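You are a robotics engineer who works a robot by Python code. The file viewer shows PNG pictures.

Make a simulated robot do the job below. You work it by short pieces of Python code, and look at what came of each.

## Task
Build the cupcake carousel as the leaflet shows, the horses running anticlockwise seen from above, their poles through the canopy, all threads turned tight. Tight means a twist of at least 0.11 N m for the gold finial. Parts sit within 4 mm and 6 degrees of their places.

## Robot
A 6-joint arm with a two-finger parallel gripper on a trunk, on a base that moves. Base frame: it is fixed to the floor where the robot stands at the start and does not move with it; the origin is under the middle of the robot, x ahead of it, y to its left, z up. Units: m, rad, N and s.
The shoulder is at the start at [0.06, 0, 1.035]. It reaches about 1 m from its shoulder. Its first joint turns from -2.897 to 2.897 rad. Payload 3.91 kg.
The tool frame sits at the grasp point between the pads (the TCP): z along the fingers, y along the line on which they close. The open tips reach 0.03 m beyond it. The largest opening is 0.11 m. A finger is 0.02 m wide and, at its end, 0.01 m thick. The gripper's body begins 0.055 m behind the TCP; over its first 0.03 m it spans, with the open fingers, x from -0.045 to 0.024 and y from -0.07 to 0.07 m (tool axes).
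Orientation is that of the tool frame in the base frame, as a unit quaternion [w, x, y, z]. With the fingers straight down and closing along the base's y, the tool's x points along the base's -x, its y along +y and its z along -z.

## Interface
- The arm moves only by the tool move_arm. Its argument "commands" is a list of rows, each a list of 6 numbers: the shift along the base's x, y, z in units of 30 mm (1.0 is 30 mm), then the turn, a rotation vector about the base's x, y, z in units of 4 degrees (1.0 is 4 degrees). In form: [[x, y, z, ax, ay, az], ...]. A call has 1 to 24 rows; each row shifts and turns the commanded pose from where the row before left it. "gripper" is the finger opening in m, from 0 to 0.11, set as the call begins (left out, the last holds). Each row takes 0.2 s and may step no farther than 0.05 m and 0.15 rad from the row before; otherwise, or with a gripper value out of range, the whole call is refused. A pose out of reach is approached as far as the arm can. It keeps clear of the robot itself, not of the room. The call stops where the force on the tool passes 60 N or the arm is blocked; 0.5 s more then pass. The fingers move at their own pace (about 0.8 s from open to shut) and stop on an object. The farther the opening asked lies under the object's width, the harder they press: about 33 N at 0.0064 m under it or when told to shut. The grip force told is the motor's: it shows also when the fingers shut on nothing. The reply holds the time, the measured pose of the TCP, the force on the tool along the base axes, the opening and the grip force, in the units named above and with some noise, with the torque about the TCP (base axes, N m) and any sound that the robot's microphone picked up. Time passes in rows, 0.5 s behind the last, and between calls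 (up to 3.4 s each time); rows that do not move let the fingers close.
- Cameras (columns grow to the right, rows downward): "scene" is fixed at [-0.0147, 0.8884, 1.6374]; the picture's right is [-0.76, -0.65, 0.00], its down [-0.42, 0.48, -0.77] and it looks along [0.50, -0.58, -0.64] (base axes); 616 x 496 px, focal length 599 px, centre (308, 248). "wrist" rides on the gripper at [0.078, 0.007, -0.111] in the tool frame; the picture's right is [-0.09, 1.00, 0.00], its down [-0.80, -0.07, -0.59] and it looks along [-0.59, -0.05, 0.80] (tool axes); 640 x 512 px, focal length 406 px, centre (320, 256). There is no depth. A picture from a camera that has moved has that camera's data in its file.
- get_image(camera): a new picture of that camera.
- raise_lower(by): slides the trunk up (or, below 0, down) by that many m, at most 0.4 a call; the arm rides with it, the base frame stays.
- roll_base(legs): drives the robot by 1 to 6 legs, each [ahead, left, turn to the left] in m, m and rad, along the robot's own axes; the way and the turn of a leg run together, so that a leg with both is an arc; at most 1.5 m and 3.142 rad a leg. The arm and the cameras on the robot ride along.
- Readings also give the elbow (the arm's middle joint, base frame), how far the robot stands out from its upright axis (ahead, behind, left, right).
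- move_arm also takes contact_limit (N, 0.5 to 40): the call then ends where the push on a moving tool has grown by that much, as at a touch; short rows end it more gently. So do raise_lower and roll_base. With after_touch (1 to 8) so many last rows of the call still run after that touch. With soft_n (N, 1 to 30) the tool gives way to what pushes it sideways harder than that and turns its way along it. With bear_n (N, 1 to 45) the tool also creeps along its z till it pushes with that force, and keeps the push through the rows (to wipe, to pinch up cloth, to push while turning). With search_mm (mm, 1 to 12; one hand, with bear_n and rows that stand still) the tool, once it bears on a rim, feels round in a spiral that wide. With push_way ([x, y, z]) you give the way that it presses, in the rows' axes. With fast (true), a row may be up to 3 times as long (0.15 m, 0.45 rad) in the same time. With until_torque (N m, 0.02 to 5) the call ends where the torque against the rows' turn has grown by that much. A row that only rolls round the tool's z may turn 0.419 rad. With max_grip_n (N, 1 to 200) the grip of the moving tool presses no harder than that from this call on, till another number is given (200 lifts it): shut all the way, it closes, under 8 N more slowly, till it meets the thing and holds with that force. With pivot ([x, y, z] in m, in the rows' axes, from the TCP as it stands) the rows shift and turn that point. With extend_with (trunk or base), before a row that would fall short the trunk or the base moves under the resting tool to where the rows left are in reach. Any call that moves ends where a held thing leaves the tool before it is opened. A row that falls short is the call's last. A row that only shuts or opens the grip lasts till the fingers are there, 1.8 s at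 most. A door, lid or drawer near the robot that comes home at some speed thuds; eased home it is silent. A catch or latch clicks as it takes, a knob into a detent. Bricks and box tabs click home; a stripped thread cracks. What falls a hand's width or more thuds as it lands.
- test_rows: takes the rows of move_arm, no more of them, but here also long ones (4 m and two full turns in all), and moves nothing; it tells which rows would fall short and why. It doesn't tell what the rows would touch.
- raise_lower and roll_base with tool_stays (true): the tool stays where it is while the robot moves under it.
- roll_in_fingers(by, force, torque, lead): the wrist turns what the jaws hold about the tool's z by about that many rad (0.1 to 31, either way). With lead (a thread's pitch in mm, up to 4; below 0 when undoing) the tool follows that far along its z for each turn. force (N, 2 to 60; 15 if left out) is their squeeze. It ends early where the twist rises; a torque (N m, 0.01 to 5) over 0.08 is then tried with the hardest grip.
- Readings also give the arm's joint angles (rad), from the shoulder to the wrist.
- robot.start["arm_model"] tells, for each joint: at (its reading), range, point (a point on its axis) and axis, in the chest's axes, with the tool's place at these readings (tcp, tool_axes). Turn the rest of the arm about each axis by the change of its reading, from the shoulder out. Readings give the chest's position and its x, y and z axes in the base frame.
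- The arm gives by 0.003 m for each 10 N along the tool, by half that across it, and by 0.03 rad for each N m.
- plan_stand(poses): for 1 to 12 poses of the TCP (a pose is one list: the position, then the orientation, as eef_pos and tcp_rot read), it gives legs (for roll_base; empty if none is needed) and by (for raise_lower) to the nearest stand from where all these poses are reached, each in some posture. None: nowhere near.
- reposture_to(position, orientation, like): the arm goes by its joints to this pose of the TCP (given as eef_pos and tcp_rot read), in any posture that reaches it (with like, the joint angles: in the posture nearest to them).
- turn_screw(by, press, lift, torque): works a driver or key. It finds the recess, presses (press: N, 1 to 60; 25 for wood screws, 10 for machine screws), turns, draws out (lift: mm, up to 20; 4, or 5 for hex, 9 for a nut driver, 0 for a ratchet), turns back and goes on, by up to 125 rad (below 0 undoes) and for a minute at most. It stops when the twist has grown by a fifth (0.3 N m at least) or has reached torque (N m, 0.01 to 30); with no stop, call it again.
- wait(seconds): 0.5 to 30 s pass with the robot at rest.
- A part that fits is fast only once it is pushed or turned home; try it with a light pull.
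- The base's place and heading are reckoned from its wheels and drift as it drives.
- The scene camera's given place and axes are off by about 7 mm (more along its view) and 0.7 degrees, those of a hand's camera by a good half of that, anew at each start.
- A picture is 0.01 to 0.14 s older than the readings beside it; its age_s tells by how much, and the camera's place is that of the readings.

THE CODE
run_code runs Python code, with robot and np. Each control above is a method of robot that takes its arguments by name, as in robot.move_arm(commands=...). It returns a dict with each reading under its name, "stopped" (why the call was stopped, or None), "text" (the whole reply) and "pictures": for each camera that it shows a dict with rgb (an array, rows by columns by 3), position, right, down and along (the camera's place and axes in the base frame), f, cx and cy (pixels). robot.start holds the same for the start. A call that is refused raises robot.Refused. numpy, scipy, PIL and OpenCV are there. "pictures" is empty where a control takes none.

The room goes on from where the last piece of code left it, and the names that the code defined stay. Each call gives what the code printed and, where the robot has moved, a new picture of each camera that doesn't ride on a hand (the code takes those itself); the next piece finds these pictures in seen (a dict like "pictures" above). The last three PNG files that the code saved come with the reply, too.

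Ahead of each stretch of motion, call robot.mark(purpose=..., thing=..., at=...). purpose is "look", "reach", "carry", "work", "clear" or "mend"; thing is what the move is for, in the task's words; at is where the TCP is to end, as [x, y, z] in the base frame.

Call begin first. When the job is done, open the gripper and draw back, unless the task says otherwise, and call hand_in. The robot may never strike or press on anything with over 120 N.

Request:
begin()

```text
The code runs in /workdir/runs/start0.
time_s: 0.0
eef_pos: [0.0545, 0.4488, 1.0838]
tcp_rot: [0.0, 0.0, 1.0, -0.002]
contact_force: [-0.4, -0.9, -0.4]
torque: [0.03, 0.0, -0.02]
opening: 0.11
grasp_force: 0.0
joint angles: [-1.724, 0.391, 0.0, 1.506, 0.0, 1.244, 1.724]
elbow: [0.0431, 0.1153, 1.4497]
trunk travel left (down, up): [-0.45, 0.09]
robot x, y, heading: [-0.0005, 0.0014, 0.001]
stands out: [0.28, 0.28, 0.519, 0.28]
chest position: [-0.0003, 0.0007, 1.0353]
chest axes: [[1.0, 0.0, 0.0006], [0.0, 1.0, -0.0013], [-0.0006, 0.0013, 1.0]]
at 0 s; pictures: scene
```

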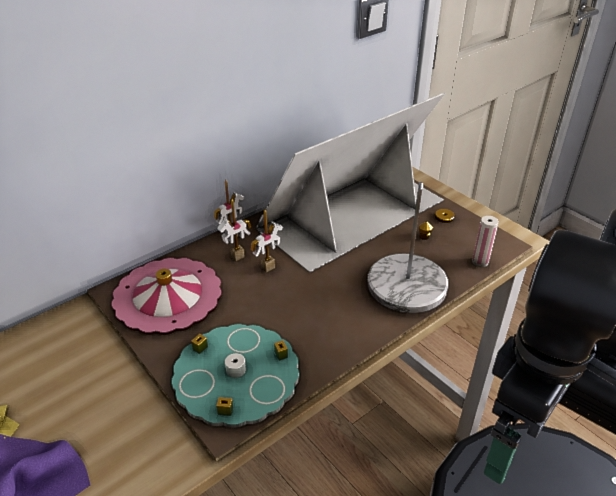

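```python
from PIL import Image
import numpy as np
print({k:v for k,v in robot.start.items() if k not in ('pictures','text')})
s=robot.get_image(camera='scene'); w=robot.get_image(camera='wrist')
print(s.keys()); 
ps=s['pictures']['scene']; pw=w['pictures']['wrist']
print({k:v for k,v in ps.items() if k!='rgb'}); print({k:v for k,v in pw.items() if k!='rgb'})
Image.fromarray(ps['rgb']).resize((1848,1488),Image.LANCZOS).save('s.png')
Image.fromarray(pw['rgb']).save('w.png')
```

```text
{'stopped': None, 'time_s': 0.0, 'eef_pos': [0.0545, 0.4488, 1.0838], 'tcp_rot': [0.0, 0.0, 1.0, -0.002], 'contact_force': [-0.4, -0.9, -0.4], 'torque': [0.03, 0.0, -0.02], 'opening': 0.11, 'grasp_force': 0.0, 'joint angles': [-1.724, 0.391, 0.0, 1.506, 0.0, 1.244, 1.724], 'elbow': [0.0431, 0.1153, 1.4497], 'trunk travel left (down, up)': [-0.45, 0.09], 'robot x, y, heading': [-0.0005, 0.0014, 0.001], 'stands out': [0.28, 0.28, 0.519, 0.28], 'chest position': [-0.0003, 0.0007, 1.0353], 'chest axes': [[1.0, 0.0, 0.0006], [0.0, 1.0, -0.0013], [-0.0006, 0.0013, 1.0]], 'arm_model': {'at': [-1.72439, 0.3913, 0.0, 1.50552, -0.00017, 1.24442, 1.72456], 'range': [[-2.86234, 2.86234], [-1.46608, 2.05949], [0.0, 0.0], [0.03491, 2.6529], [-2.86234, 2.86234], [-2.00713, 2.00713], [-3.00197, 3.00197]], 'point': [[0.0605, -0.0012, -0.1799], [0.0607, -0.0014, 0.0001], [0.0532, 0.0471, 0.1194], [0.0429, 0.1144, 0.4168], [0.0286, 0.2065, 0.3327], [0.0574, 0.4458, 0.2546], [0.0573, 0.4459, 0.1846]], 'axis': [[-0.0006, 0.0013, -1.0], [-0.9882, -0.1531, 0.0004], [0.0, 0.0, 0.0], [-0.9882, -0.1531, 0.0004], [-0.1452, 0.9366, -0.3189], [-0.9882, -0.1531, 0.0003], [-0.0005, 0.0017, -1.0]], 'slides': [False, False, False, False, False, False, False], 'tcp': [0.0573, 0.4461, 0.0496], 'tool_axes': [[-1.0, 0.0001, 0.0005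], [0.0001, 1.0, 0.0017], [-0.0005, 0.0017, -1.0]]}}
dict_keys(['stopped', 'text', 'taken', 'pictures'])
{'position': array([-0.0147,  0.8884,  1.6374]), 'right': array([-0.7576, -0.6527,  0.    ]), 'down': array([-0.4161,  0.4829, -0.7705]), 'along': array([ 0.5029, -0.5837, -0.6374]), 'f': 598.6, 'cx': 308.0, 'cy': 248.0, 'age_s': 0.061}
{'position': array([-0.02  ,  0.4567,  1.1955]), 'right': array([ 8.810e-02,  9.961e-01, -5.000e-04]), 'down': array([ 0.8006, -0.0704,  0.5951]), 'along': array([ 0.5928, -0.0528, -0.8036]), 'f': 405.7, 'cx': 320.0, 'cy': 256.0, 'age_s': 0.041}
at 0 s; pictures: s.png, w.png
```

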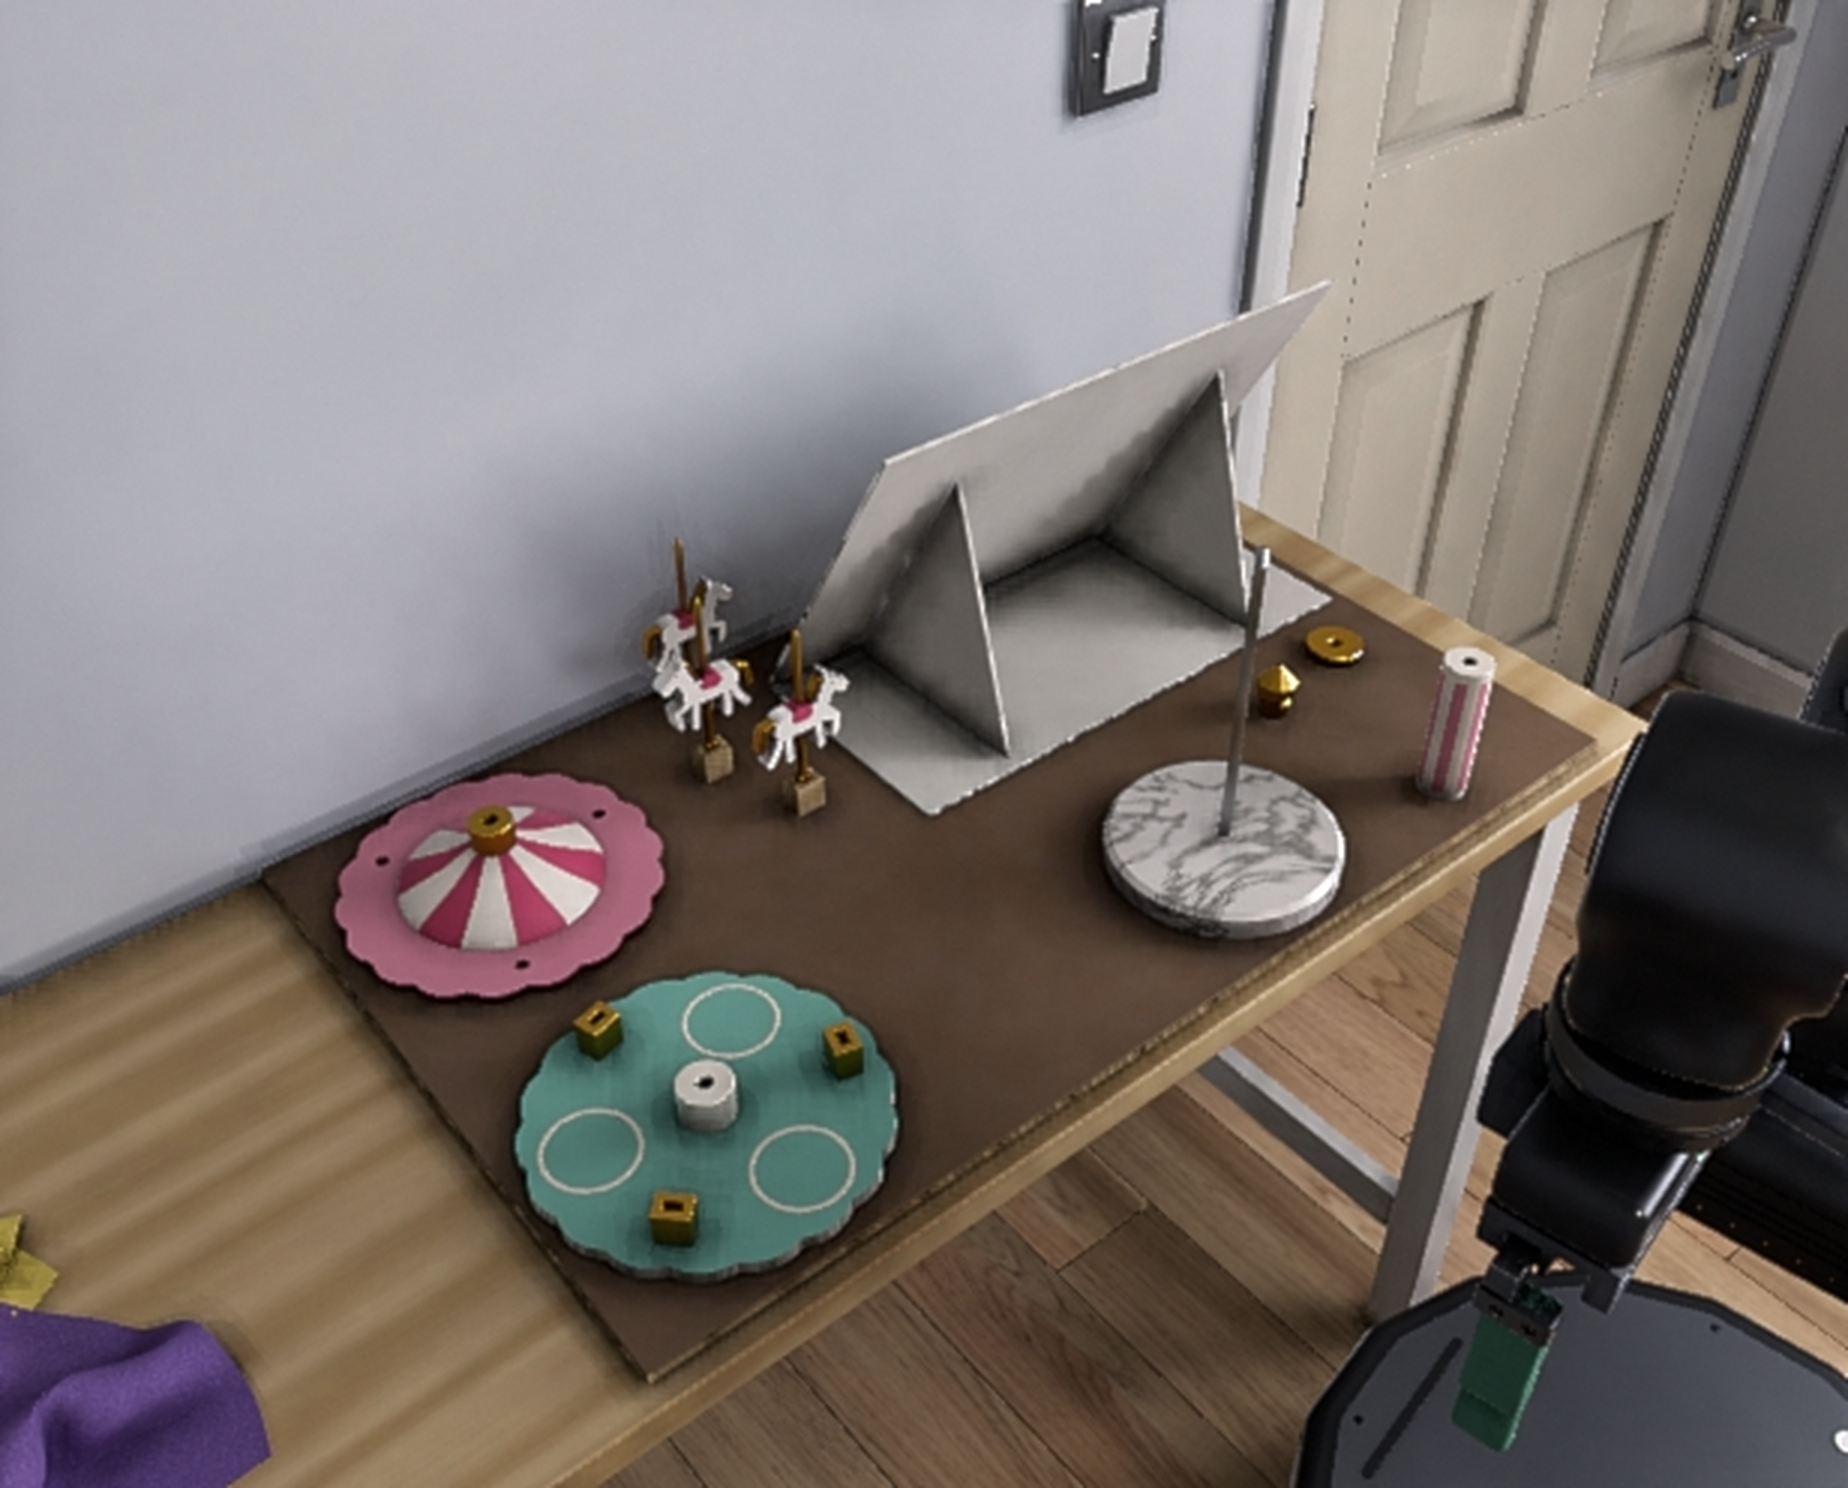

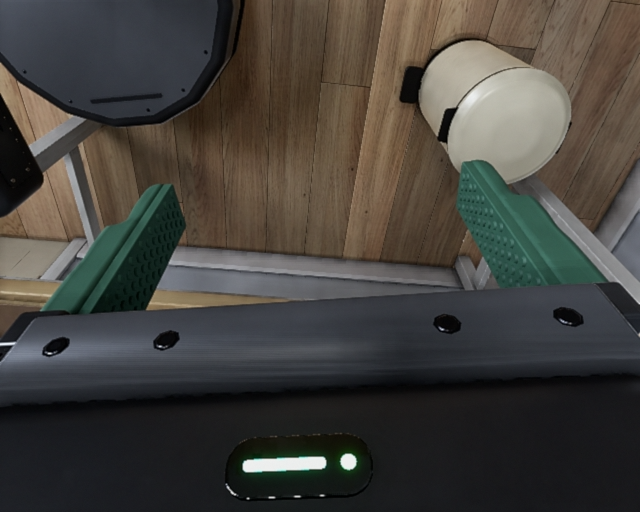

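```python
import cv2
from scipy.spatial.transform import Rotation as Rot
np.set_printoptions(precision=4,suppress=True)
def ray(p,u,v):
    d=np.array(p['along'])+np.array(p['right'])*(u-p['cx'])/p['f']+np.array(p['down'])*(v-p['cy'])/p['f']
    return np.array(p['position'],float),d/np.linalg.norm(d)
def onz(p,u,v,z):
    o,d=ray(p,u,v); return o+d*(z-o[2])/d[2]
def proj(p,X):
    X=np.atleast_2d(X)-np.array(p['position']); z=X@np.array(p['along'])
    return np.stack([p['cx']+p['f']*(X@np.array(p['right']))/z,p['cy']+p['f']*(X@np.array(p['down']))/z],1)
def tri(obs):
    A=np.zeros((3,3));b=np.zeros(3)
    for p,u,v in obs:
        o,d=ray(p,u,v);M=np.eye(3)-np.outer(d,d);A+=M;b+=M@o
    X=np.linalg.solve(A,b)
    return X,[proj(p,X)[0]-[u,v] for p,u,v in obs]
P0s,P0w=ps,pw
for h in (0.7,0.75,0.8,0.85):
    print(h)
    for n,(u,v) in dict(edge1=(1640,720),edge2=(560,1485),back=(262,875),back2=(1240,505),stand_c1=(930,812),stand_c2=(1332,598),base=(1222,850),deck=(706,1125),canopy=(500,885)).items():
        print('  ',n,onz(ps,u/3,v/3,h))
    print('  wrist edge',onz(pw,0,300,h),onz(pw,60,305,h), onz(pw,0,280,h),onz(pw,250,297,h))
print(onz(pw,320,258,0),onz(pw,460,275,0))
Image.fromarray(pw['rgb'][180:340,0:320]).resize((1600,800),Image.LANCZOS).save('w.png')
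```

```text
0.7
   edge1 [ 0.2938 -0.3828  0.7   ]
   edge2 [0.461 0.641 0.7  ]
   back [1.0014 0.4723 0.7   ]
   back2 [ 0.7301 -0.4485  0.7   ]
   stand_c1 [0.6668 0.0902 0.7   ]
   stand_c2 [ 0.58   -0.3695  0.7   ]
   base [ 0.4693 -0.0224  0.7   ]
   deck [0.5782 0.4179 0.7   ]
   canopy [0.8572 0.3623 0.7   ]
  wrist edge [ 0.3893 -0.1109  0.7   ] [ 0.4089 -0.0173  0.7   ] [ 0.3482 -0.087   0.7   ] [0.4189 0.3022 0.7   ]
0.75
   edge1 [ 0.2774 -0.315   0.75  ]
   edge2 [0.4356 0.6542 0.75  ]
   back [0.9472 0.4945 0.75  ]
   back2 [ 0.6904 -0.3772  0.75  ]
   stand_c1 [0.6305 0.1328 0.75  ]
   stand_c2 [ 0.5482 -0.3024  0.75  ]
   base [0.4435 0.0262 0.75  ]
   deck [0.5466 0.443  0.75  ]
   canopy [0.8107 0.3904 0.75  ]
  wrist edge [ 0.348  -0.0536  0.75  ] [0.3656 0.0305 0.75  ] [ 0.311  -0.0321  0.75  ] [0.3746 0.3178 0.75  ]
0.8
   edge1 [ 0.2609 -0.2472  0.8   ]
   edge2 [0.4102 0.6674 0.8   ]
   back [0.893  0.5167 0.8   ]
   back2 [ 0.6507 -0.3059  0.8   ]
   stand_c1 [0.5941 0.1753 0.8   ]
   stand_c2 [ 0.5165 -0.2353  0.8   ]
   base [0.4177 0.0748 0.8   ]
   deck [0.515  0.4681 0.8   ]
   canopy [0.7642 0.4184 0.8   ]
  wrist edge [0.3067 0.0037 0.8   ] [0.3223 0.0784 0.8   ] [0.2739 0.0228 0.8   ] [0.3303 0.3334 0.8   ]
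0.85
   edge1 [ 0.2445 -0.1794  0.85  ]
   edge2 [0.3849 0.6806 0.85  ]
   back [0.8388 0.5389 0.85  ]
   back2 [ 0.6109 -0.2346  0.85  ]
   stand_c1 [0.5578 0.2179 0.85  ]
   stand_c2 [ 0.4848 -0.1682  0.85  ]
   base [0.3919 0.1233 0.85  ]
   deck [0.4834 0.4931 0.85  ]
   canopy [0.7176 0.4465 0.85  ]
  wrist edge [0.2654 0.0609 0.85  ] [0.279  0.1262 0.85  ] [0.2367 0.0776 0.85  ] [0.2861 0.349  0.85  ]
[0.871  0.3773 0.    ] [0.998  0.8999 0.    ]
at 0 s; pictures: w.png
```

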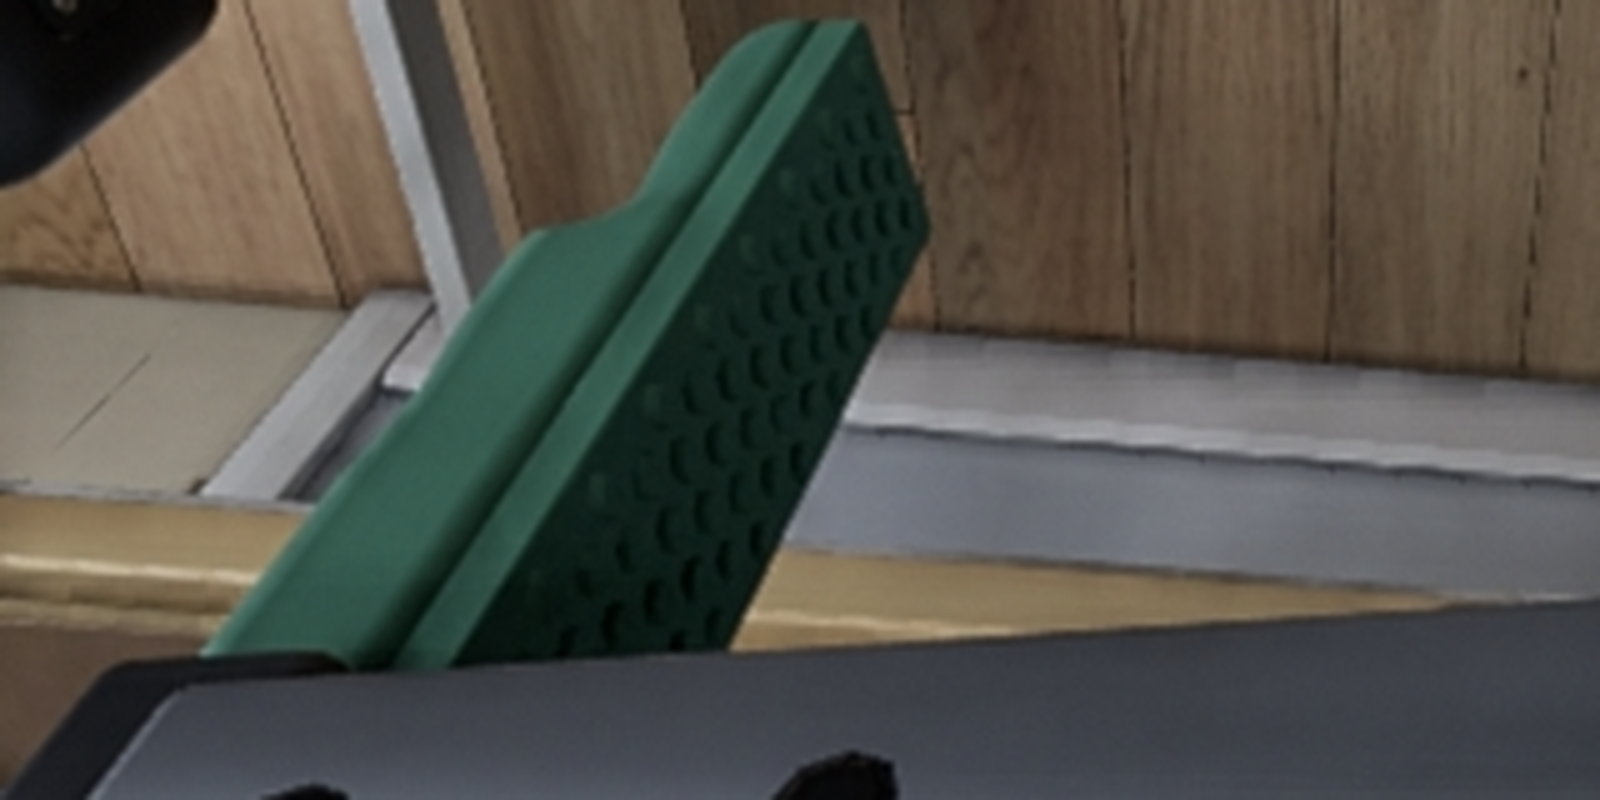

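```python
h=0.78
def g(u,v,z=h): return onz(ps,u/3,v/3,z)
c1,c2,c3=g(930,812),g(1332,598),g(775,668)
print(c1,c2,c3, np.linalg.norm(c1-c2),np.linalg.norm(c1-c3))
e=(c1-c2)/np.linalg.norm(c1-c2); n=np.array([e[1],-e[0],0]); print(e,n)
def onplane(p,u,v,P,N):
    o,d=ray(p,u,v); return o+d*((P-o)@N)/(d@N)
t1=onplane(ps,885/3,462/3,c1,e); t2=onplane(ps,1328/3,283/3,c2,e); print('top',t1,t2)
print('wall',g(262,875),g(0,995),g(770,640))
for nme,(b,t) in dict(rod=((1225,835),(1262,548)),col=((1442,790),(1470,660)),h1=((808,805),(796,630)),h2=((714,772),(698,597)),fin=((1277,707),(1283,664))).items():
    B=g(*b, h+(0.018 if nme=='rod' else 0)); T=onplane(ps,t[0]/3,t[1]/3,B,np.array([0.65,-0.76,0])); print(nme,B,T)
print('nut',g(1334,648,h+0.004))
print('deck',g(515,1140),g(900,1100)); print('canopy',g(335,905),g(665,870)); print('base',g(1103,845,h+.018),g(1345,850,h+.018))
ims=[robot.get_image(camera='scene')['pictures']['scene']['rgb'].astype(float) for i in range(8)]
S0=np.mean(ims,0).astype(np.uint8)
Image.fromarray(S0[165:345,100:320]).resize((1540,1260),Image.LANCZOS).save('s.png')
Image.fromarray(S0[165:325,350:520]).resize((1360,1280),Image.LANCZOS).save('s2.png')
Image.fromarray(S0[310:440,160:310]).resize((1350,1170),Image.LANCZOS).save('s3.png')
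```

```text
[0.6086 0.1583 0.78  ] [ 0.5292 -0.2621  0.78  ] [0.8123 0.1087 0.78  ] 0.4278773178123917 0.20963933640354251
[0.1857 0.9826 0.    ] [ 0.9826 -0.1857  0.    ]
top [0.6546 0.1496 1.0462] [ 0.5819 -0.2721  1.0404]
wall [0.9147 0.5078 0.78  ] [0.9456 0.6808 0.78  ] [0.8415 0.0846 0.78  ]
rod [0.4256 0.0587 0.798 ] [0.4277 0.0605 1.0341]
col [ 0.3424 -0.1027  0.78  ] [ 0.3443 -0.101   0.898 ]
h1 [0.6801 0.2099 0.78  ] [0.6813 0.2109 0.9353]
h2 [0.7577 0.2285 0.78  ] [0.7571 0.228  0.9364]
fin [ 0.4854 -0.1075  0.78  ] [ 0.4859 -0.1071  0.8213]
nut [ 0.4894 -0.1973  0.784 ]
deck [0.6052 0.5395 0.78  ] [0.4525 0.3684 0.78  ]
canopy [0.8519 0.4924 0.78  ] [0.7082 0.3234 0.78  ]
base [0.4834 0.1219 0.798 ] [0.355  0.0179 0.798 ]
at 0 s; pictures: s.png, s2.png, s3.png
```

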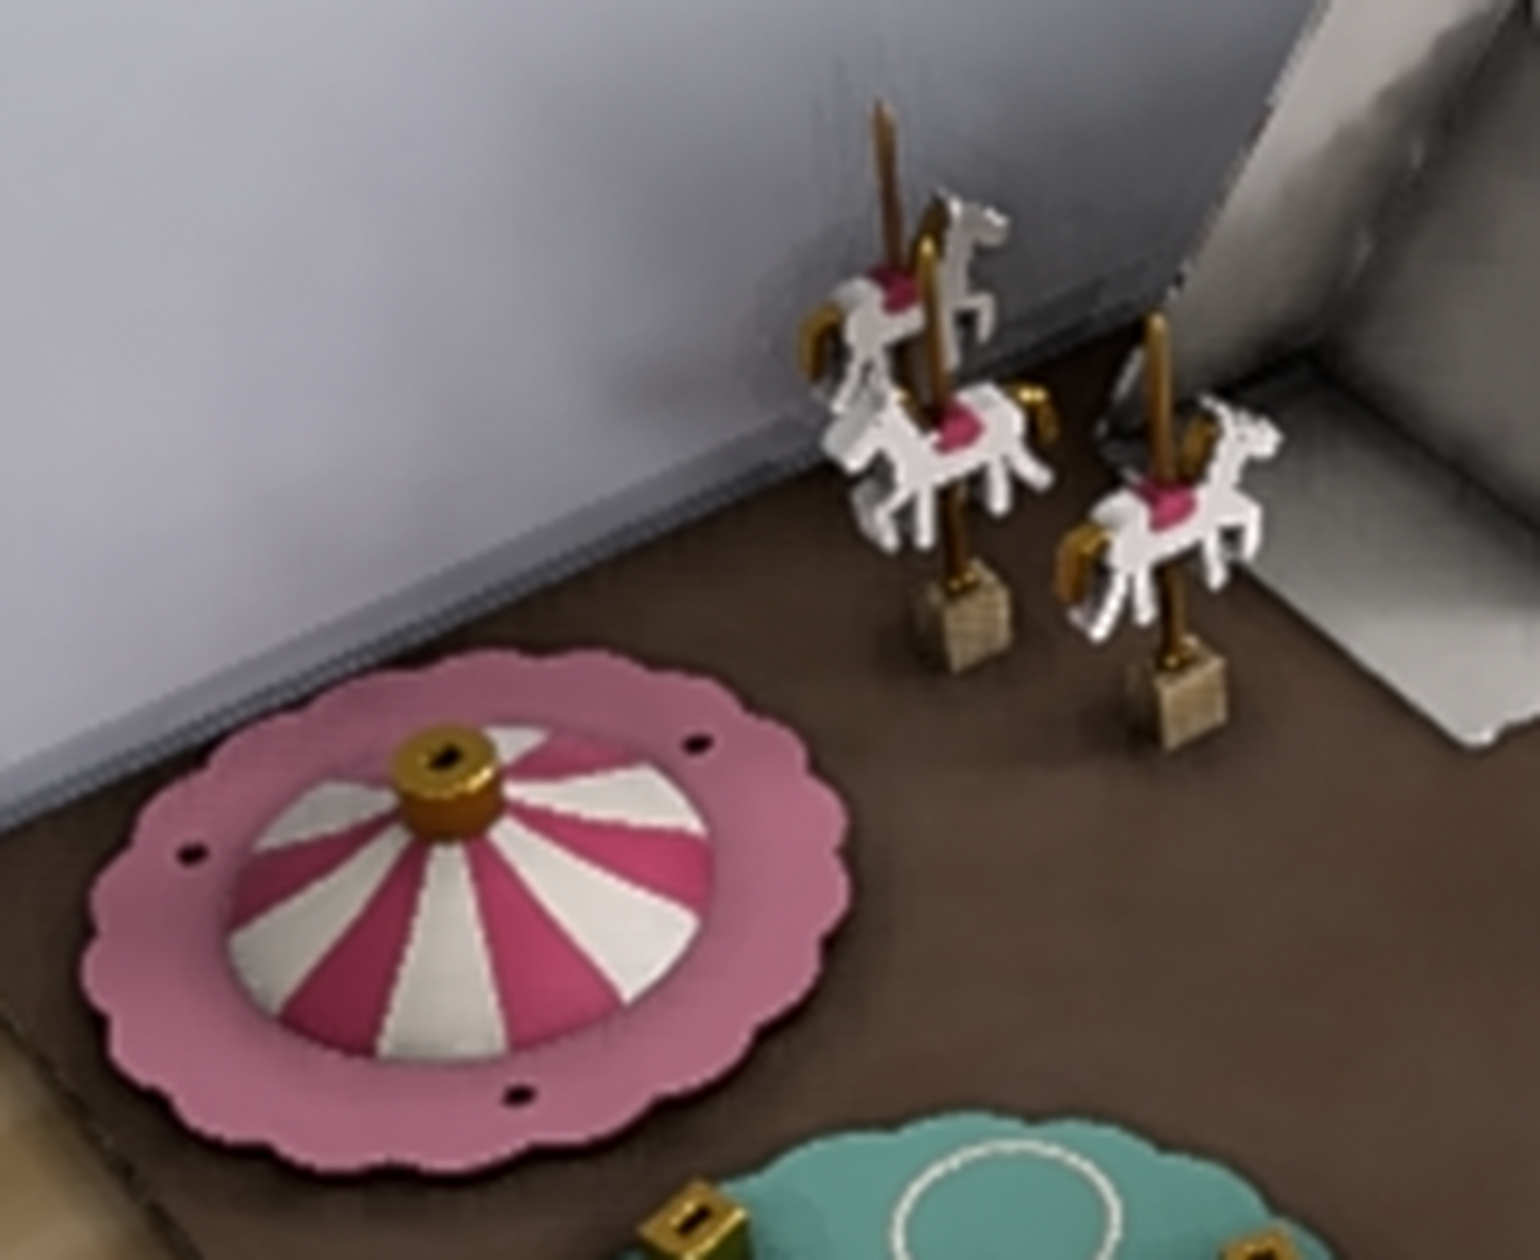

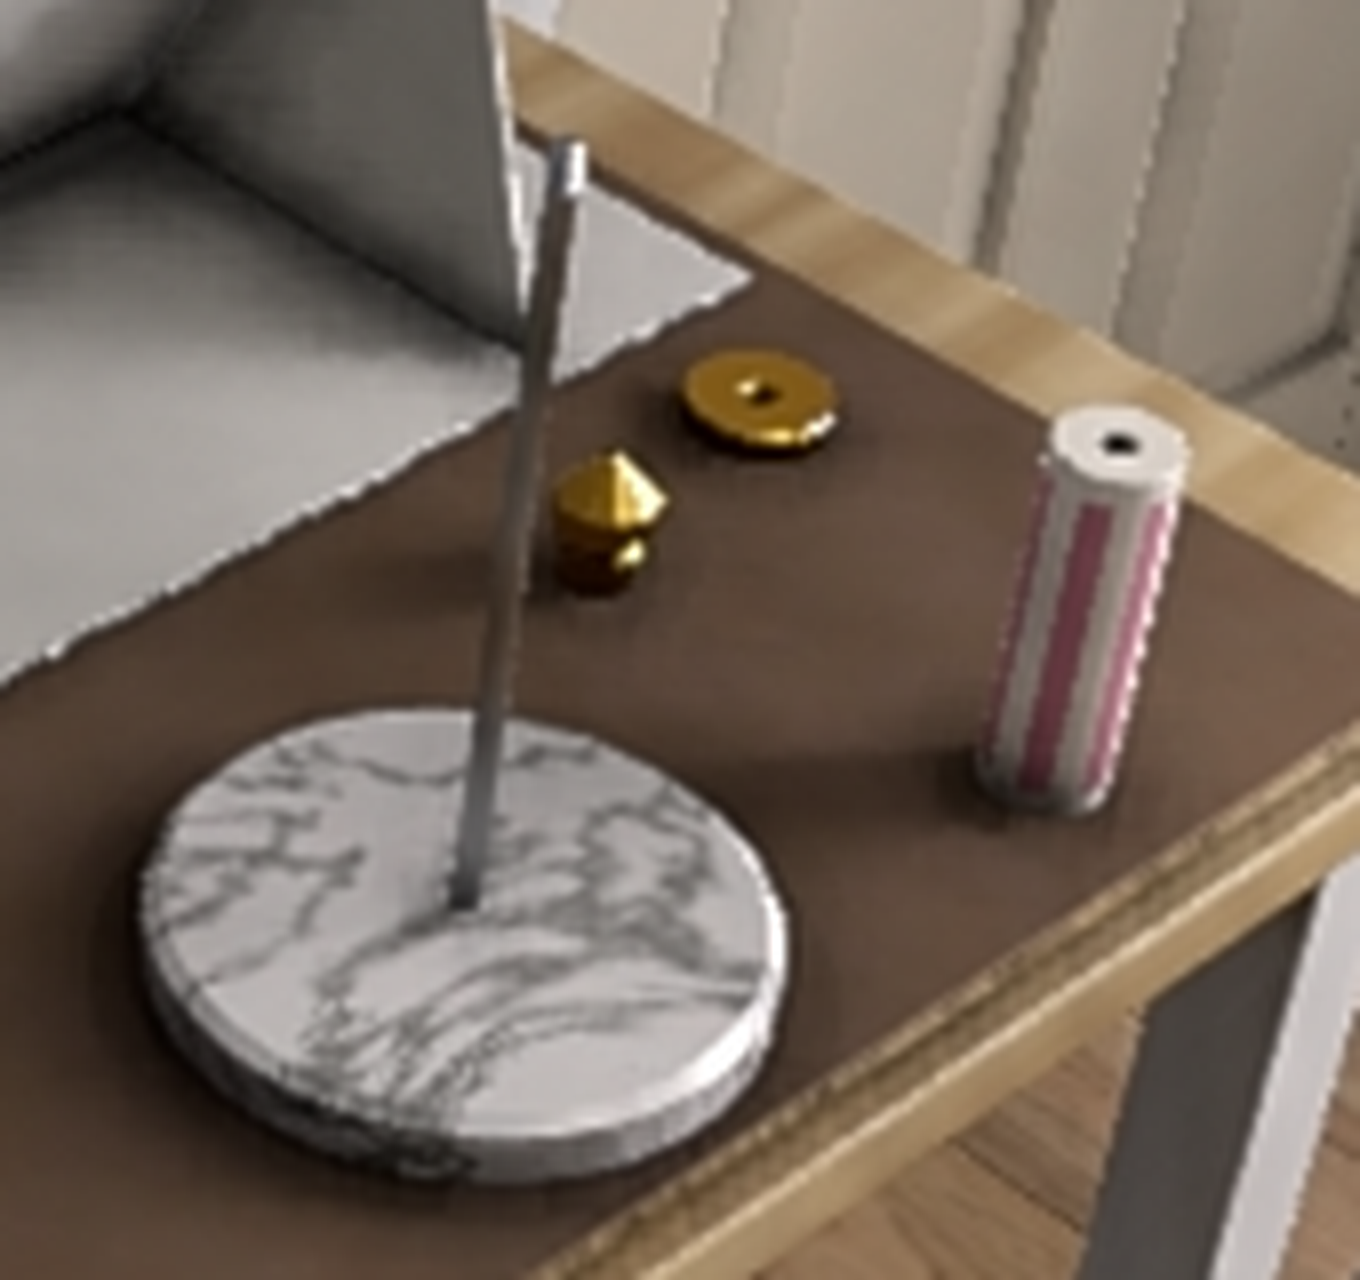

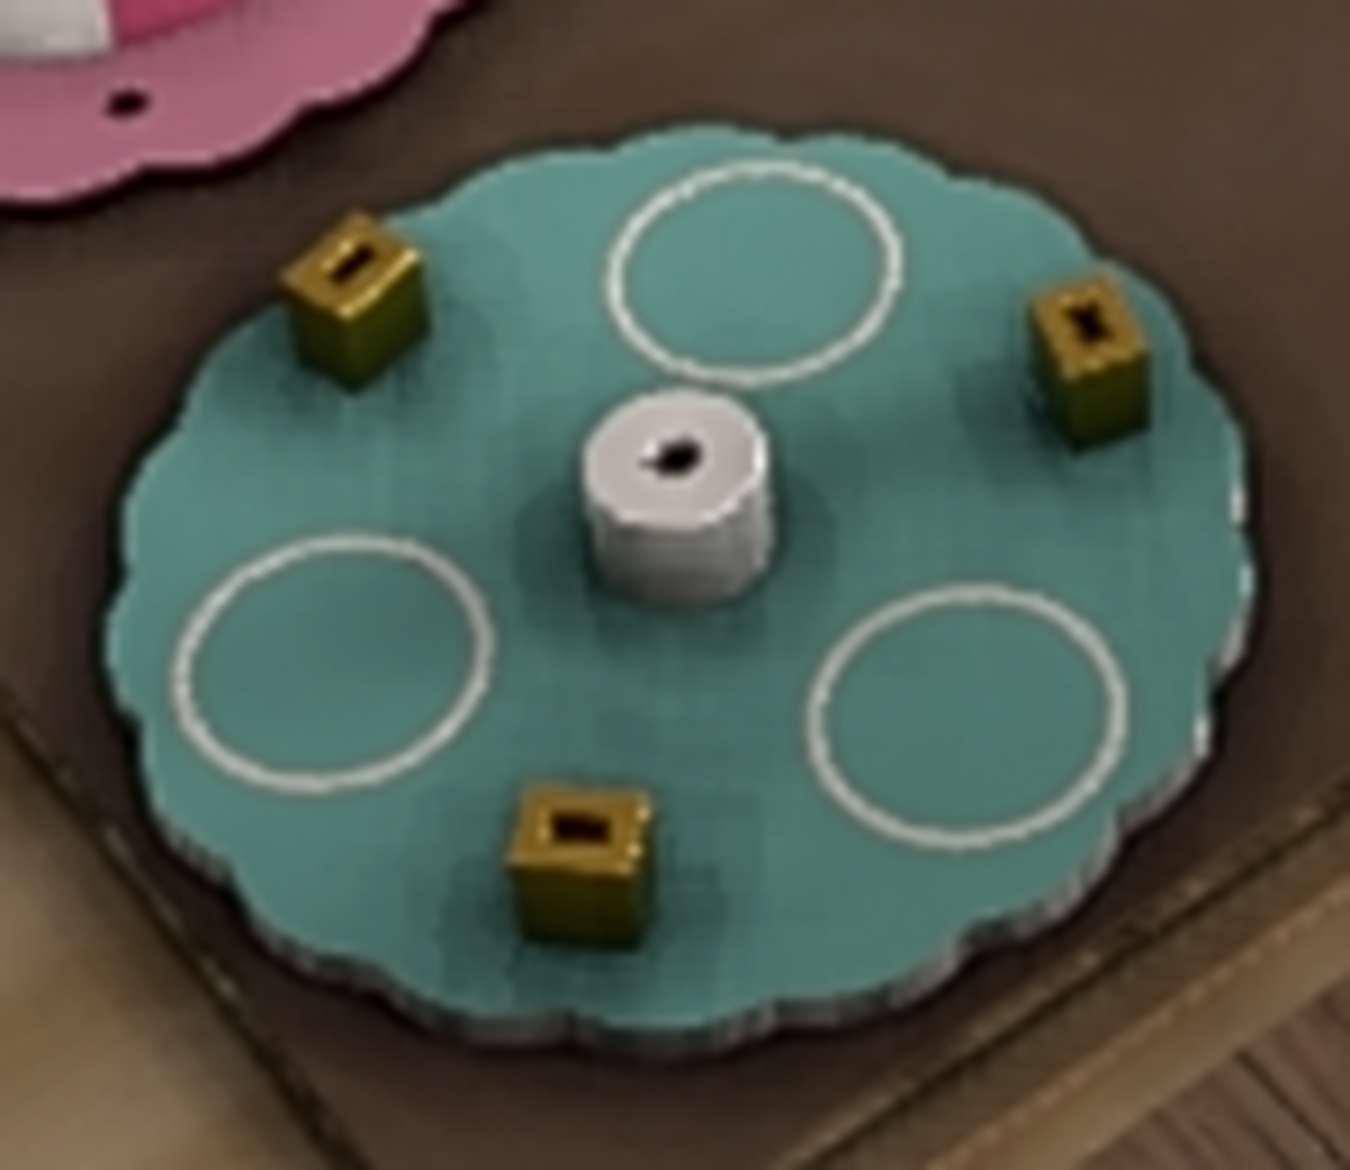

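```python
AM=robot.start['arm_model']
q0=np.array(AM['at']); QR=np.array(AM['range']); PT=np.array(AM['point']); AX=np.array(AM['axis'])
TCP0=np.array(AM['tcp']); TA0=np.array(AM['tool_axes']).T
U,_,Vt=np.linalg.svd(TA0); TA0=U@Vt
def fk(q,full=False):
    R=np.eye(3); t=np.zeros(3); pts=[]
    for i in range(7):
        pts.append(R@PT[i]+t)
        if i==2: continue
        a=AX[i]/np.linalg.norm(AX[i]); Ri=Rot.from_rotvec(a*(q[i]-q0[i])).as_matrix()
        t=R@(PT[i]-Ri@PT[i])+t; R=R@Ri
    if full: return R@TCP0+t,R@TA0,np.array(pts)
    return R@TCP0+t,R@TA0
from scipy.optimize import least_squares
IDX=[0,1,3,4,5,6]
def ik(p,R,chest,head=0,seed=None):
    Rc=Rot.from_euler('z',head).as_matrix(); pl=Rc.T@(np.array(p)-chest); Rl=Rc.T@R
    def f(x):
        q=np.zeros(7); q[IDX]=x; pp,RR=fk(q)
        return np.r_[pp-pl,0.2*Rot.from_matrix(RR@Rl.T).as_rotvec()]
    if seed is None: seed=np.array([-np.arctan2(pl[1],pl[0]-0.06),0.4,0,1.5,0,1.2,0])
    x0=np.clip(np.array(seed)[IDX],QR[IDX,0]+1e-3,QR[IDX,1]-1e-3)
    r=least_squares(f,x0,bounds=(QR[IDX,0],QR[IDX,1]))
    q=np.zeros(7); q[IDX]=r.x
    return q,np.linalg.norm(r.fun)
RD=np.diag([-1.,1,-1])
def Rz(d): return Rot.from_euler('z',d,degrees=True).as_matrix()
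def Ry(d): return Rot.from_euler('y',d,degrees=True).as_matrix()
def Rx(d): return Rot.from_euler('x',d,degrees=True).as_matrix()
def ori(az,tilt,roll=0):
    # fingers lean by tilt from straight down toward azimuth az; roll 0: camera under/behind, 180: camera on top
    return Rz(az)@Ry(-tilt)@RD@Rz(roll)
for j4 in (0.035,0.3,1,2,2.65):
    q=q0.copy(); q[3]=j4; _,_,pts=fk(q,True); print(j4,np.linalg.norm(pts[5]-pts[1]))
E=np.array([0.178,0.984,0]); N=np.array([0.984,-0.178,0])
print('switch',[onplane(ps,u,v,0.807*N,N) for u,v in ((357,38),(386,32),(387,0))])
print('door frame',onplane(ps,418,100,0.807*N,N))
print('bin',onz(pw,470,85,0),onz(pw,410,85,0.02),onz(pw,505,125,0.3))
print('horse3 top',onz(ps,680/3,541/3,0.936), onz(ps,680/3,541/3,0.936)@N)
print('leg',onz(pw,88,122,0),onz(ps,1545/3,830/3,0.75))
for b in ([0,0],[0.04,0.15],[0.06,0.25]):
  for zs in (1.035,1.11):
    ch=np.array([b[0],b[1],zs]); print(b,zs)
    for nme,p,R,s7 in [('canopy',[0.78,0.41,0.85],ori(0,0),0),('horse3',[0.83,0.25,0.9],ori(0,0),0),
        ('deck lo top',[0.415,0.06,0.84],ori(-20,55,180),2.8),('deck hi top',[0.415,0.06,1.09],ori(-20,55,180),2.8),
        ('deck lo und',[0.415,0.06,0.84],ori(-20,45),0),('deck hi und',[0.415,0.06,1.09],ori(-20,45),0),
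        ('deck lo side',[0.425,0.07,0.84],ori(-90,55,180),-1.5),('deck hi side',[0.425,0.07,1.09],ori(-90,55,180),-1.5)]:
        q,er=ik(p,R,ch,seed=[0,0.4,0,1.5,0,1.2,s7]); print('   ',nme,np.round(q,2),round(er,3))
```

```text
0.035 0.7907825765092049
0.3 0.7689896998628635
1 0.6494752547582623
2 0.3537598160441268
2.65 0.1338513472436691
switch [array([ 0.7826, -0.2073,  1.1387]), array([ 0.766 , -0.2989,  1.1313]), array([ 0.767 , -0.2935,  1.2051])]
door frame [ 0.74   -0.4429  0.9145]
bin [0.3064 0.848  0.    ] [0.2864 0.6772 0.02  ] [0.3167 0.8381 0.3   ]
horse3 top [0.8174 0.1879 0.936 ] 0.770912543978478
leg [ 0.3124 -0.2597  0.    ] [ 0.2761 -0.1464  0.75  ]
[0, 0] 1.035
    canopy [-0.6   1.53  0.    0.03 -0.01  1.48  0.6 ] 0.027
    horse3 [-0.4   1.47  0.    0.03 -0.01  1.58  0.4 ] 0.015
    deck lo top [-0.67  0.93  0.    2.12  1.12 -0.9   3.  ] 0.01
    deck hi top [-0.43  0.01  0.    2.02  1.99 -0.68  1.57] 0.0
    deck lo und [-0.59  0.84  0.    2.13  1.1  -0.7  -0.22] 0.0
    deck hi und [-0.58  0.04  0.    2.26 -1.16  0.67  1.82] 0.0
    deck lo side [-0.69  1.01  0.    1.85 -0.77  1.15 -0.24] 0.0
    deck hi side [-0.7   0.49  0.    1.76 -0.68  1.63 -0.64] 0.0
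[0, 0] 1.11
    canopy [-0.6   1.63  0.    0.03 -0.01  1.38  0.6 ] 0.028
    horse3 [-0.4   1.56  0.    0.03 -0.01  1.5   0.4 ] 0.013
    deck lo top [-0.68  1.15  0.    2.    1.16 -0.92  3.  ] 0.03
    deck hi top [-0.52  0.23  0.    2.11  1.65 -0.68  2.07] 0.0
    deck lo und [-0.63  1.14  0.    2.08  0.93 -0.83  0.08] 0.0
    deck hi und [-0.43  0.24  0.    2.38 -1.74  0.53  2.37] 0.0
    deck lo side [-0.68  1.2   0.    1.79 -0.82  1.06 -0.13] 0.0
    deck hi side [-0.7   0.62  0.    1.83 -0.68  1.47 -0.52] 0.0
[0.04, 0.15] 1.035
    canopy [-0.46  1.27  0.    0.6  -0.    1.27  0.46] 0.0
    horse3 [-0.23  1.24  0.    0.53 -0.    1.38  0.23] 0.0
    deck lo top [-0.21  0.9   0.    2.32  0.68 -0.91  3.  ] 0.044
    deck hi top [ 0.38 -0.15  0.    2.24  2.46 -0.07  0.66] 0.018
    deck lo und [-0.12  0.97  0.    2.4   0.39 -1.    0.12] 0.0
    deck hi und [ 0.03 -0.13  0.    2.38 -1.03  0.26  1.24] 0.0
    deck lo side [-0.33  0.97  0.    2.18 -1.25  0.96  0.01] 0.0
    deck hi side [-0.39  0.3   0.    2.05 -0.88  1.39 -0.73] 0.0
[0.04, 0.15] 1.11
    canopy [-0.46  1.38  0.    0.59 -0.    1.17  0.46] 0.0
    horse3 [-0.23  1.33  0.    0.55 -0.    1.26  0.23] 0.0
    deck lo top [-0.21  1.17  0.    2.19  0.69 -0.99  3.  ] 0.065
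    deck hi top [-0.01  0.09  0.    2.3   1.05 -0.34  2.33] 0.0
    deck lo und [-0.13  1.3   0.    2.31  0.35 -1.23  0.22] 0.0
    deck hi und [ 0.43  0.07  0.    2.39 -2.86  0.09  2.81] 0.018
    deck lo side [-0.3   1.19  0.    2.11 -1.38  0.92  0.2 ] 0.0
    deck hi side [-0.38  0.47  0.    2.14 -0.94  1.23 -0.52] 0.0
[0.06, 0.25] 1.035
    canopy [-0.34  1.15  0.    0.87 -0.    1.12  0.34] 0.0
    horse3 [-0.09  1.16  0.    0.69 -0.    1.29  0.09] 0.0
    deck lo top [ 0.49  1.14  0.    2.45 -0.15 -1.41  3.  ] 0.019
    deck hi top [ 0.52 -0.1   0.    2.15  0.78  0.2   2.28] 0.0
    deck lo und [ 0.41  0.94  0.    2.4  -0.05 -0.99 -0.02] 0.0
    deck hi und [ 0.41 -0.09  0.    2.16  0.15  0.29 -0.18] 0.0
    deck lo side [ 0.06  0.98  0.    2.27 -1.71  0.97  0.13] 0.0
    deck hi side [-0.07  0.23  0.    2.15 -1.09  1.18 -0.83] 0.0
[0.06, 0.25] 1.11
    canopy [-0.34  1.27  0.    0.86 -0.    1.02  0.34] 0.0
    horse3 [-0.09  1.26  0.    0.71 -0.    1.17  0.09] 0.0
    deck lo top [ 0.5   1.4   0.    2.33 -0.16 -1.56  3.  ] 0.015
    deck hi top [ 0.34  0.17  0.    2.38  0.14 -0.37  3.  ] 0.01
    deck lo und [ 0.41  1.25  0.    2.32 -0.04 -1.21 -0.03] 0.0
    deck hi und [ 0.42  0.14  0.    2.37 -0.33 -0.16  0.27] 0.0
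    deck lo side [ 0.09  1.21  0.    2.19 -1.83  1.01  0.31] 0.0
    deck hi side [-0.04  0.42  0.    2.25 -1.23  1.05 -0.55] 0.0
at 0 s; pictures: none, as the robot has not moved
```

```python
from scipy.spatial.transform import Slerp
from scipy.interpolate import CubicSpline, PchipInterpolator
def q2R(q): return Rot.from_quat([q[1],q[2],q[3],q[0]]).as_matrix()
def R2q(R):
    x=Rot.from_matrix(R).as_quat(); return [x[3],x[0],x[1],x[2]]
class St: pass
S=St(); S.r=robot.start; S.p=np.array(S.r['eef_pos']); S.R=q2R(S.r['tcp_rot'])
def upd(r,show=True):
    S.r=r; S.p=np.array(r['eef_pos']); S.R=q2R(r['tcp_rot'])
    if show: print('t',r['time_s'],'p',S.p,'z',S.R[:,2],'x',S.R[:,0],'F',r['contact_force'],'T',r['torque'],'open',r['opening'],r['grasp_force'],'q',r['joint angles'],'stop',r['stopped'])
    return r
def mkrows(wps,p0=None,R0=None,v=0.046,w=0.14,ease=True,nmin=1):
    p0=S.p if p0 is None else p0; R0=S.R if R0 is None else R0
    P=[np.array(p0,float)]+[np.array(a,float) for a,b in wps]; Rs=[R0]
    for a,b in wps: Rs.append(Rs[-1] if b is None else b)
    RR=Rot.from_matrix(np.array(Rs))
    d=[max(np.linalg.norm(P[i+1]-P[i])/v,(RR[i+1]*RR[i].inv()).magnitude()/w,1e-3) for i in range(len(P)-1)]
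    s=np.r_[0,np.cumsum(d)]
    fp=PchipInterpolator(s,np.array(P)) ; fr=Slerp(s,RR)
    ss=np.linspace(0,s[-1],600); pp=fp(ss); rr=fr(ss)
    dd=np.maximum(np.linalg.norm(np.diff(pp,axis=0),axis=1)/v,(rr[1:]*rr[:-1].inv()).magnitude()/w)+1e-9
    L=np.r_[0,np.cumsum(dd)]
    n=max(nmin,int(np.ceil(L[-1])))
    while True:
        wt=np.ones(n)
        if ease and n>=3: wt[0]=wt[-1]=0.5
        if ease and n>=7: wt[0]=wt[-1]=0.4; wt[1]=wt[-2]=0.8
        if L[-1]/wt.sum()<=1.0: break
        n+=1
    sk=np.clip(np.interp(np.r_[0,np.cumsum(wt)]/wt.sum()*L[-1],L,ss),0,s[-1])
    pk=fp(sk); rk=fr(sk)
    rows=np.c_[np.diff(pk,axis=0)/0.03,np.degrees((rk[1:]*rk[:-1].inv()).as_rotvec())/4]
    return rows.tolist(),pk,rk
def sim(wps,p0=None,R0=None,q=None,ch=None,every=3,**k):
    rows,pk,rk=mkrows(wps,p0,R0,**k); q=np.array(S.r['joint angles']) if q is None else q
    ch=np.array(S.r['chest position']) if ch is None else ch
    for i in range(len(pk)):
        q,er=ik(pk[i],rk[i].as_matrix(),ch,seed=q)
        if i%every==0 or i==len(pk)-1 or er>1e-3:
            pts=fk(q,True)[2]+ch; print(i,pk[i].round(3),q[IDX].round(2),round(er,3),'elb',pts[3].round(2),'fa',pts[4].round(2),'wr',pts[5].round(2))
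    return q
def go(wps,gripper=None,v=0.046,w=0.14,ease=True,nmin=1,pad=0,**k):
    rows,pk,rk=mkrows(wps,v=v,w=w,ease=ease,nmin=nmin); rows+= [[0]*6]*pad
    while rows:
        kk=dict(k)
        if gripper is not None: kk['gripper']=gripper
        r=robot.move_arm(commands=rows[:24],**kk); rows=rows[24:]
        upd(r,show=not rows or r['stopped'] is not None)
        if r['stopped']: print(r['text']); break
    print('   err mm',((S.p-pk[-1])*1000).round(1),'deg',np.degrees((Rot.from_matrix(S.R)*rk[-1].inv()).as_rotvec()).round(2))
    return r
V={}
def snap(name,cam='wrist',n=4,save=True,scale=2):
    ps_=[robot.get_image(camera=cam)['pictures'][cam] for i in range(n)]
    p=dict(ps_[-1]); p['rgb']=np.mean([x['rgb'].astype(float) for x in ps_],0).round().astype(np.uint8)
    for k in ('position','right','down','along'): p[k]=np.mean([x[k] for x in ps_],0)
    p['tp']=S.p.copy(); p['tR']=S.R.copy(); p['cam']=cam; p['q']=S.r['joint angles']; V[name]=p
    if save:
        im=p['rgb'][:340] if cam=='wrist' else p['rgb']
        Image.fromarray(im).resize((im.shape[1]*scale,im.shape[0]*scale),Image.LANCZOS).save(name+'.png')
    return p
V['s0']=dict(ps,rgb=S0,cam='scene')
robot.mark(purpose='look',thing='leaflet',at=[0.50,0.43,1.16])
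r=upd(robot.roll_base(legs=[[0.04,0.15,0]])); print(r['text'])
r=upd(robot.raise_lower(by=0.06))
wp=[([0.52,0.43,1.15],ori(-40,8))]
sim(wp)
print(robot.test_rows(commands=mkrows(wp)[0])['text'])
```

```text
t 1.7 p [0.0948 0.5977 1.0834] z [ 0.    -0.002 -1.   ] x [-1.    -0.006  0.   ] F [0.5, -0.9, 0.4] T [-0.03, -0.02, 0.01] open 0.11 0.0 q [-1.724, 0.393, 0.0, 1.504, 0.0, 1.246, 1.724] stop None
time_s: 1.7
eef_pos: [0.0948, 0.5977, 1.0834]
tcp_rot: [0.0, -0.003, 1.0, -0.001]
contact_force: [0.5, -0.9, 0.4]
torque: [-0.03, -0.02, 0.01]
opening: 0.11
grasp_force: 0.0
joint angles: [-1.724, 0.393, 0.0, 1.504, 0.0, 1.246, 1.724]
elbow: [0.0794, 0.2669, 1.452]
trunk travel left (down, up): [-0.45, 0.09]
robot x, y, heading: [0.0399, 0.1428, 0.001]
stands out: [0.28, 0.28, 0.52, 0.28]
chest position: [0.0398, 0.1496, 1.0344]
chest axes: [[1.0, 0.0035, 0.0006], [-0.0035, 1.0, -0.0015], [-0.0006, 0.0015, 1.0]]
t 3.0 p [0.0935 0.5972 1.1429] z [ 0.    -0.002 -1.   ] x [-1.    -0.006  0.   ] F [0.0, 0.6, 0.0] T [-0.01, 0.01, 0.01] open 0.11 0.0 q [-1.726, 0.394, 0.0, 1.506, 0.0, 1.243, 1.726] stop None
0 [0.094 0.597 1.143] [-1.73  0.4   1.5  -0.    1.24  1.72] 0.0 elb [0.08 0.27 1.51] fa [0.07 0.36 1.43] wr [0.09 0.6  1.35]
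3 [0.184 0.562 1.144] [-1.54  0.34  1.58 -0.03  1.23  1.69] 0.0 elb [0.1  0.25 1.52] fa [0.11 0.34 1.43] wr [0.18 0.56 1.35]
6 [0.307 0.514 1.146] [-1.25  0.34  1.59 -0.07  1.23  1.62] 0.0 elb [0.13 0.24 1.52] fa [0.16 0.32 1.43] wr [0.29 0.52 1.35]
9 [0.43  0.465 1.148] [-0.96  0.41  1.5  -0.12  1.24  1.55] 0.0 elb [0.17 0.25 1.51] fa [0.22 0.32 1.43] wr [0.41 0.48 1.35]
12 [0.52 0.43 1.15] [-0.78  0.5   1.37 -0.15  1.26  1.52] 0.0 elb [0.22 0.26 1.5 ] fa [0.28 0.33 1.42] wr [0.5  0.45 1.35]
every row is in reach
at 3 s; pictures: scene
```

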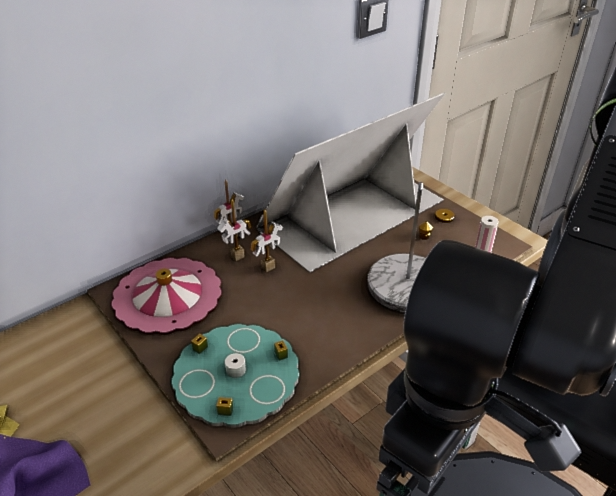

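```python
go([([0.50,0.45,1.14],ori(-35,4))])
snap('w1');
```

```text
t 6.3 p [0.4988 0.4515 1.1402] z [ 0.0575 -0.0434 -0.9974] x [-0.8154  0.5744 -0.072 ] F [-0.3, 0.5, 0.2] T [-0.01, -0.04, 0.02] open 0.11 0.1 q [-0.805, 0.501, 0.0, 1.381, -0.077, 1.251, 1.445] stop None
   err mm [-1.2  1.5  0.2] deg [-0.18 -0.03 -0.17]
at 6 s; pictures: scene, w1.png
```

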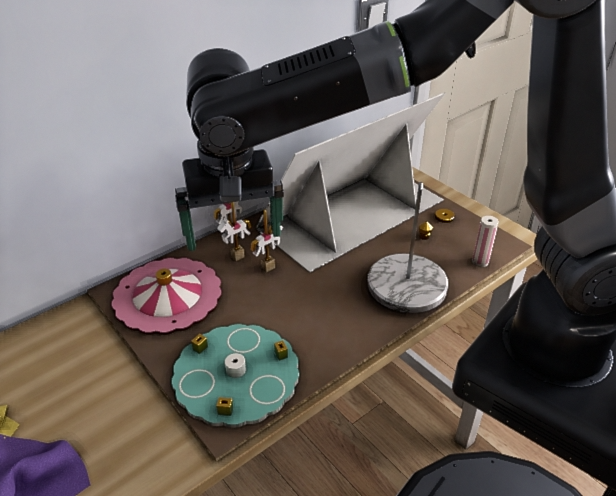

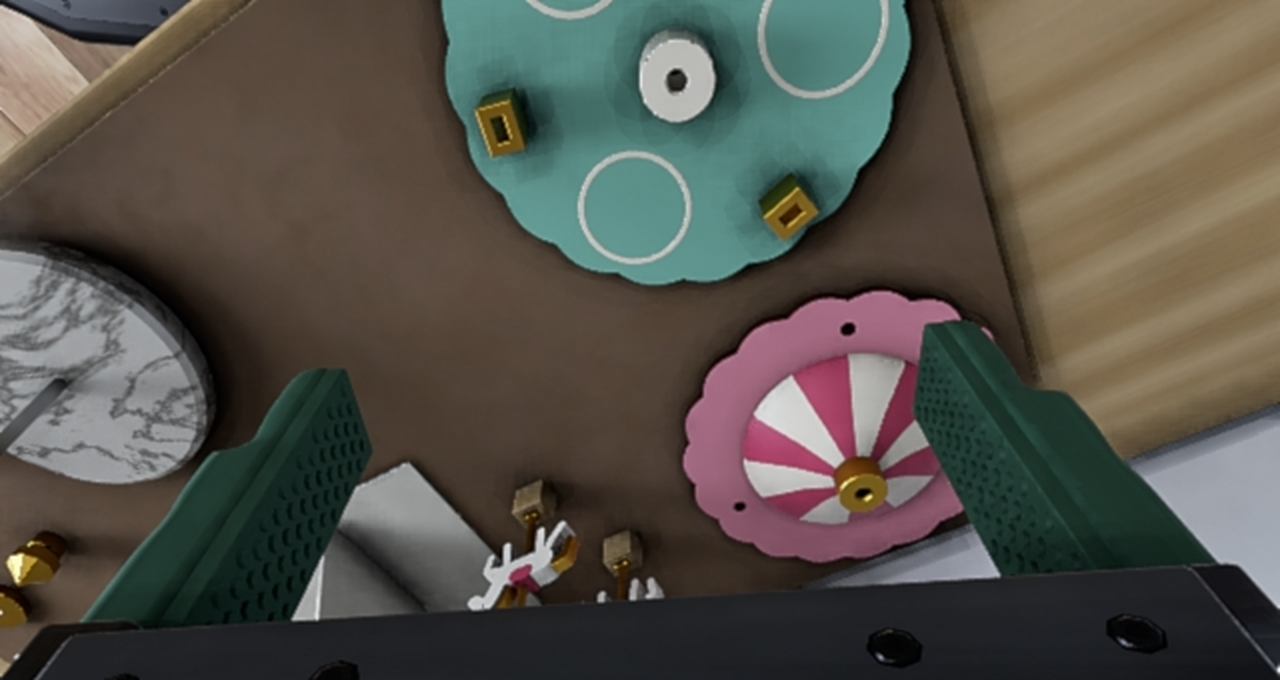

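```python
V['s1']=dict(seen['scene'],cam='scene',tp=S.p.copy(),tR=S.R.copy())
robot.mark(purpose='look',thing='leaflet',at=[0.59,0.27,1.16])
wp=[([0.59,0.27,1.16],ori(-95,9))]
sim(wp)
go(wp)
snap('w2');
```

```text
0 [0.499 0.452 1.14 ] [-0.81  0.5   1.38 -0.08  1.25  1.45] 0.0 elb [0.21 0.27 1.5 ] fa [0.28 0.33 1.41] wr [0.49 0.46 1.34]
3 [0.523 0.404 1.145] [-0.72  0.49  1.39 -0.1   1.28  1.63] 0.0 elb [0.22 0.25 1.5 ] fa [0.29 0.31 1.42] wr [0.51 0.42 1.35]
6 [0.555 0.339 1.152] [-0.58  0.49  1.37 -0.12  1.33  1.87] 0.0 elb [0.24 0.24 1.5 ] fa [0.32 0.29 1.42] wr [0.55 0.36 1.36]
9 [0.586 0.279 1.159] [-0.45  0.52  1.31 -0.14  1.39  2.09] 0.0 elb [0.26 0.22 1.49] fa [0.34 0.26 1.42] wr [0.59 0.31 1.36]
10 [0.59 0.27 1.16] [-0.43  0.52  1.3  -0.14  1.4   2.12] 0.0 elb [0.26 0.22 1.49] fa [0.35 0.26 1.42] wr [0.59 0.3  1.36]
t 8.7 p [0.5932 0.2664 1.1602] z [-0.0113 -0.1562 -0.9877] x [ 0.0898  0.9836 -0.1566] F [-0.8, 0.3, -0.4] T [0.02, -0.03, 0.0] open 0.11 0.1 q [-0.415, 0.527, 0.0, 1.295, -0.138, 1.395, 2.11] stop None
   err mm [ 3.2 -3.6  0.2] deg [-0.02 -0.16 -0.19]
at 9 s; pictures: scene, w2.png
```

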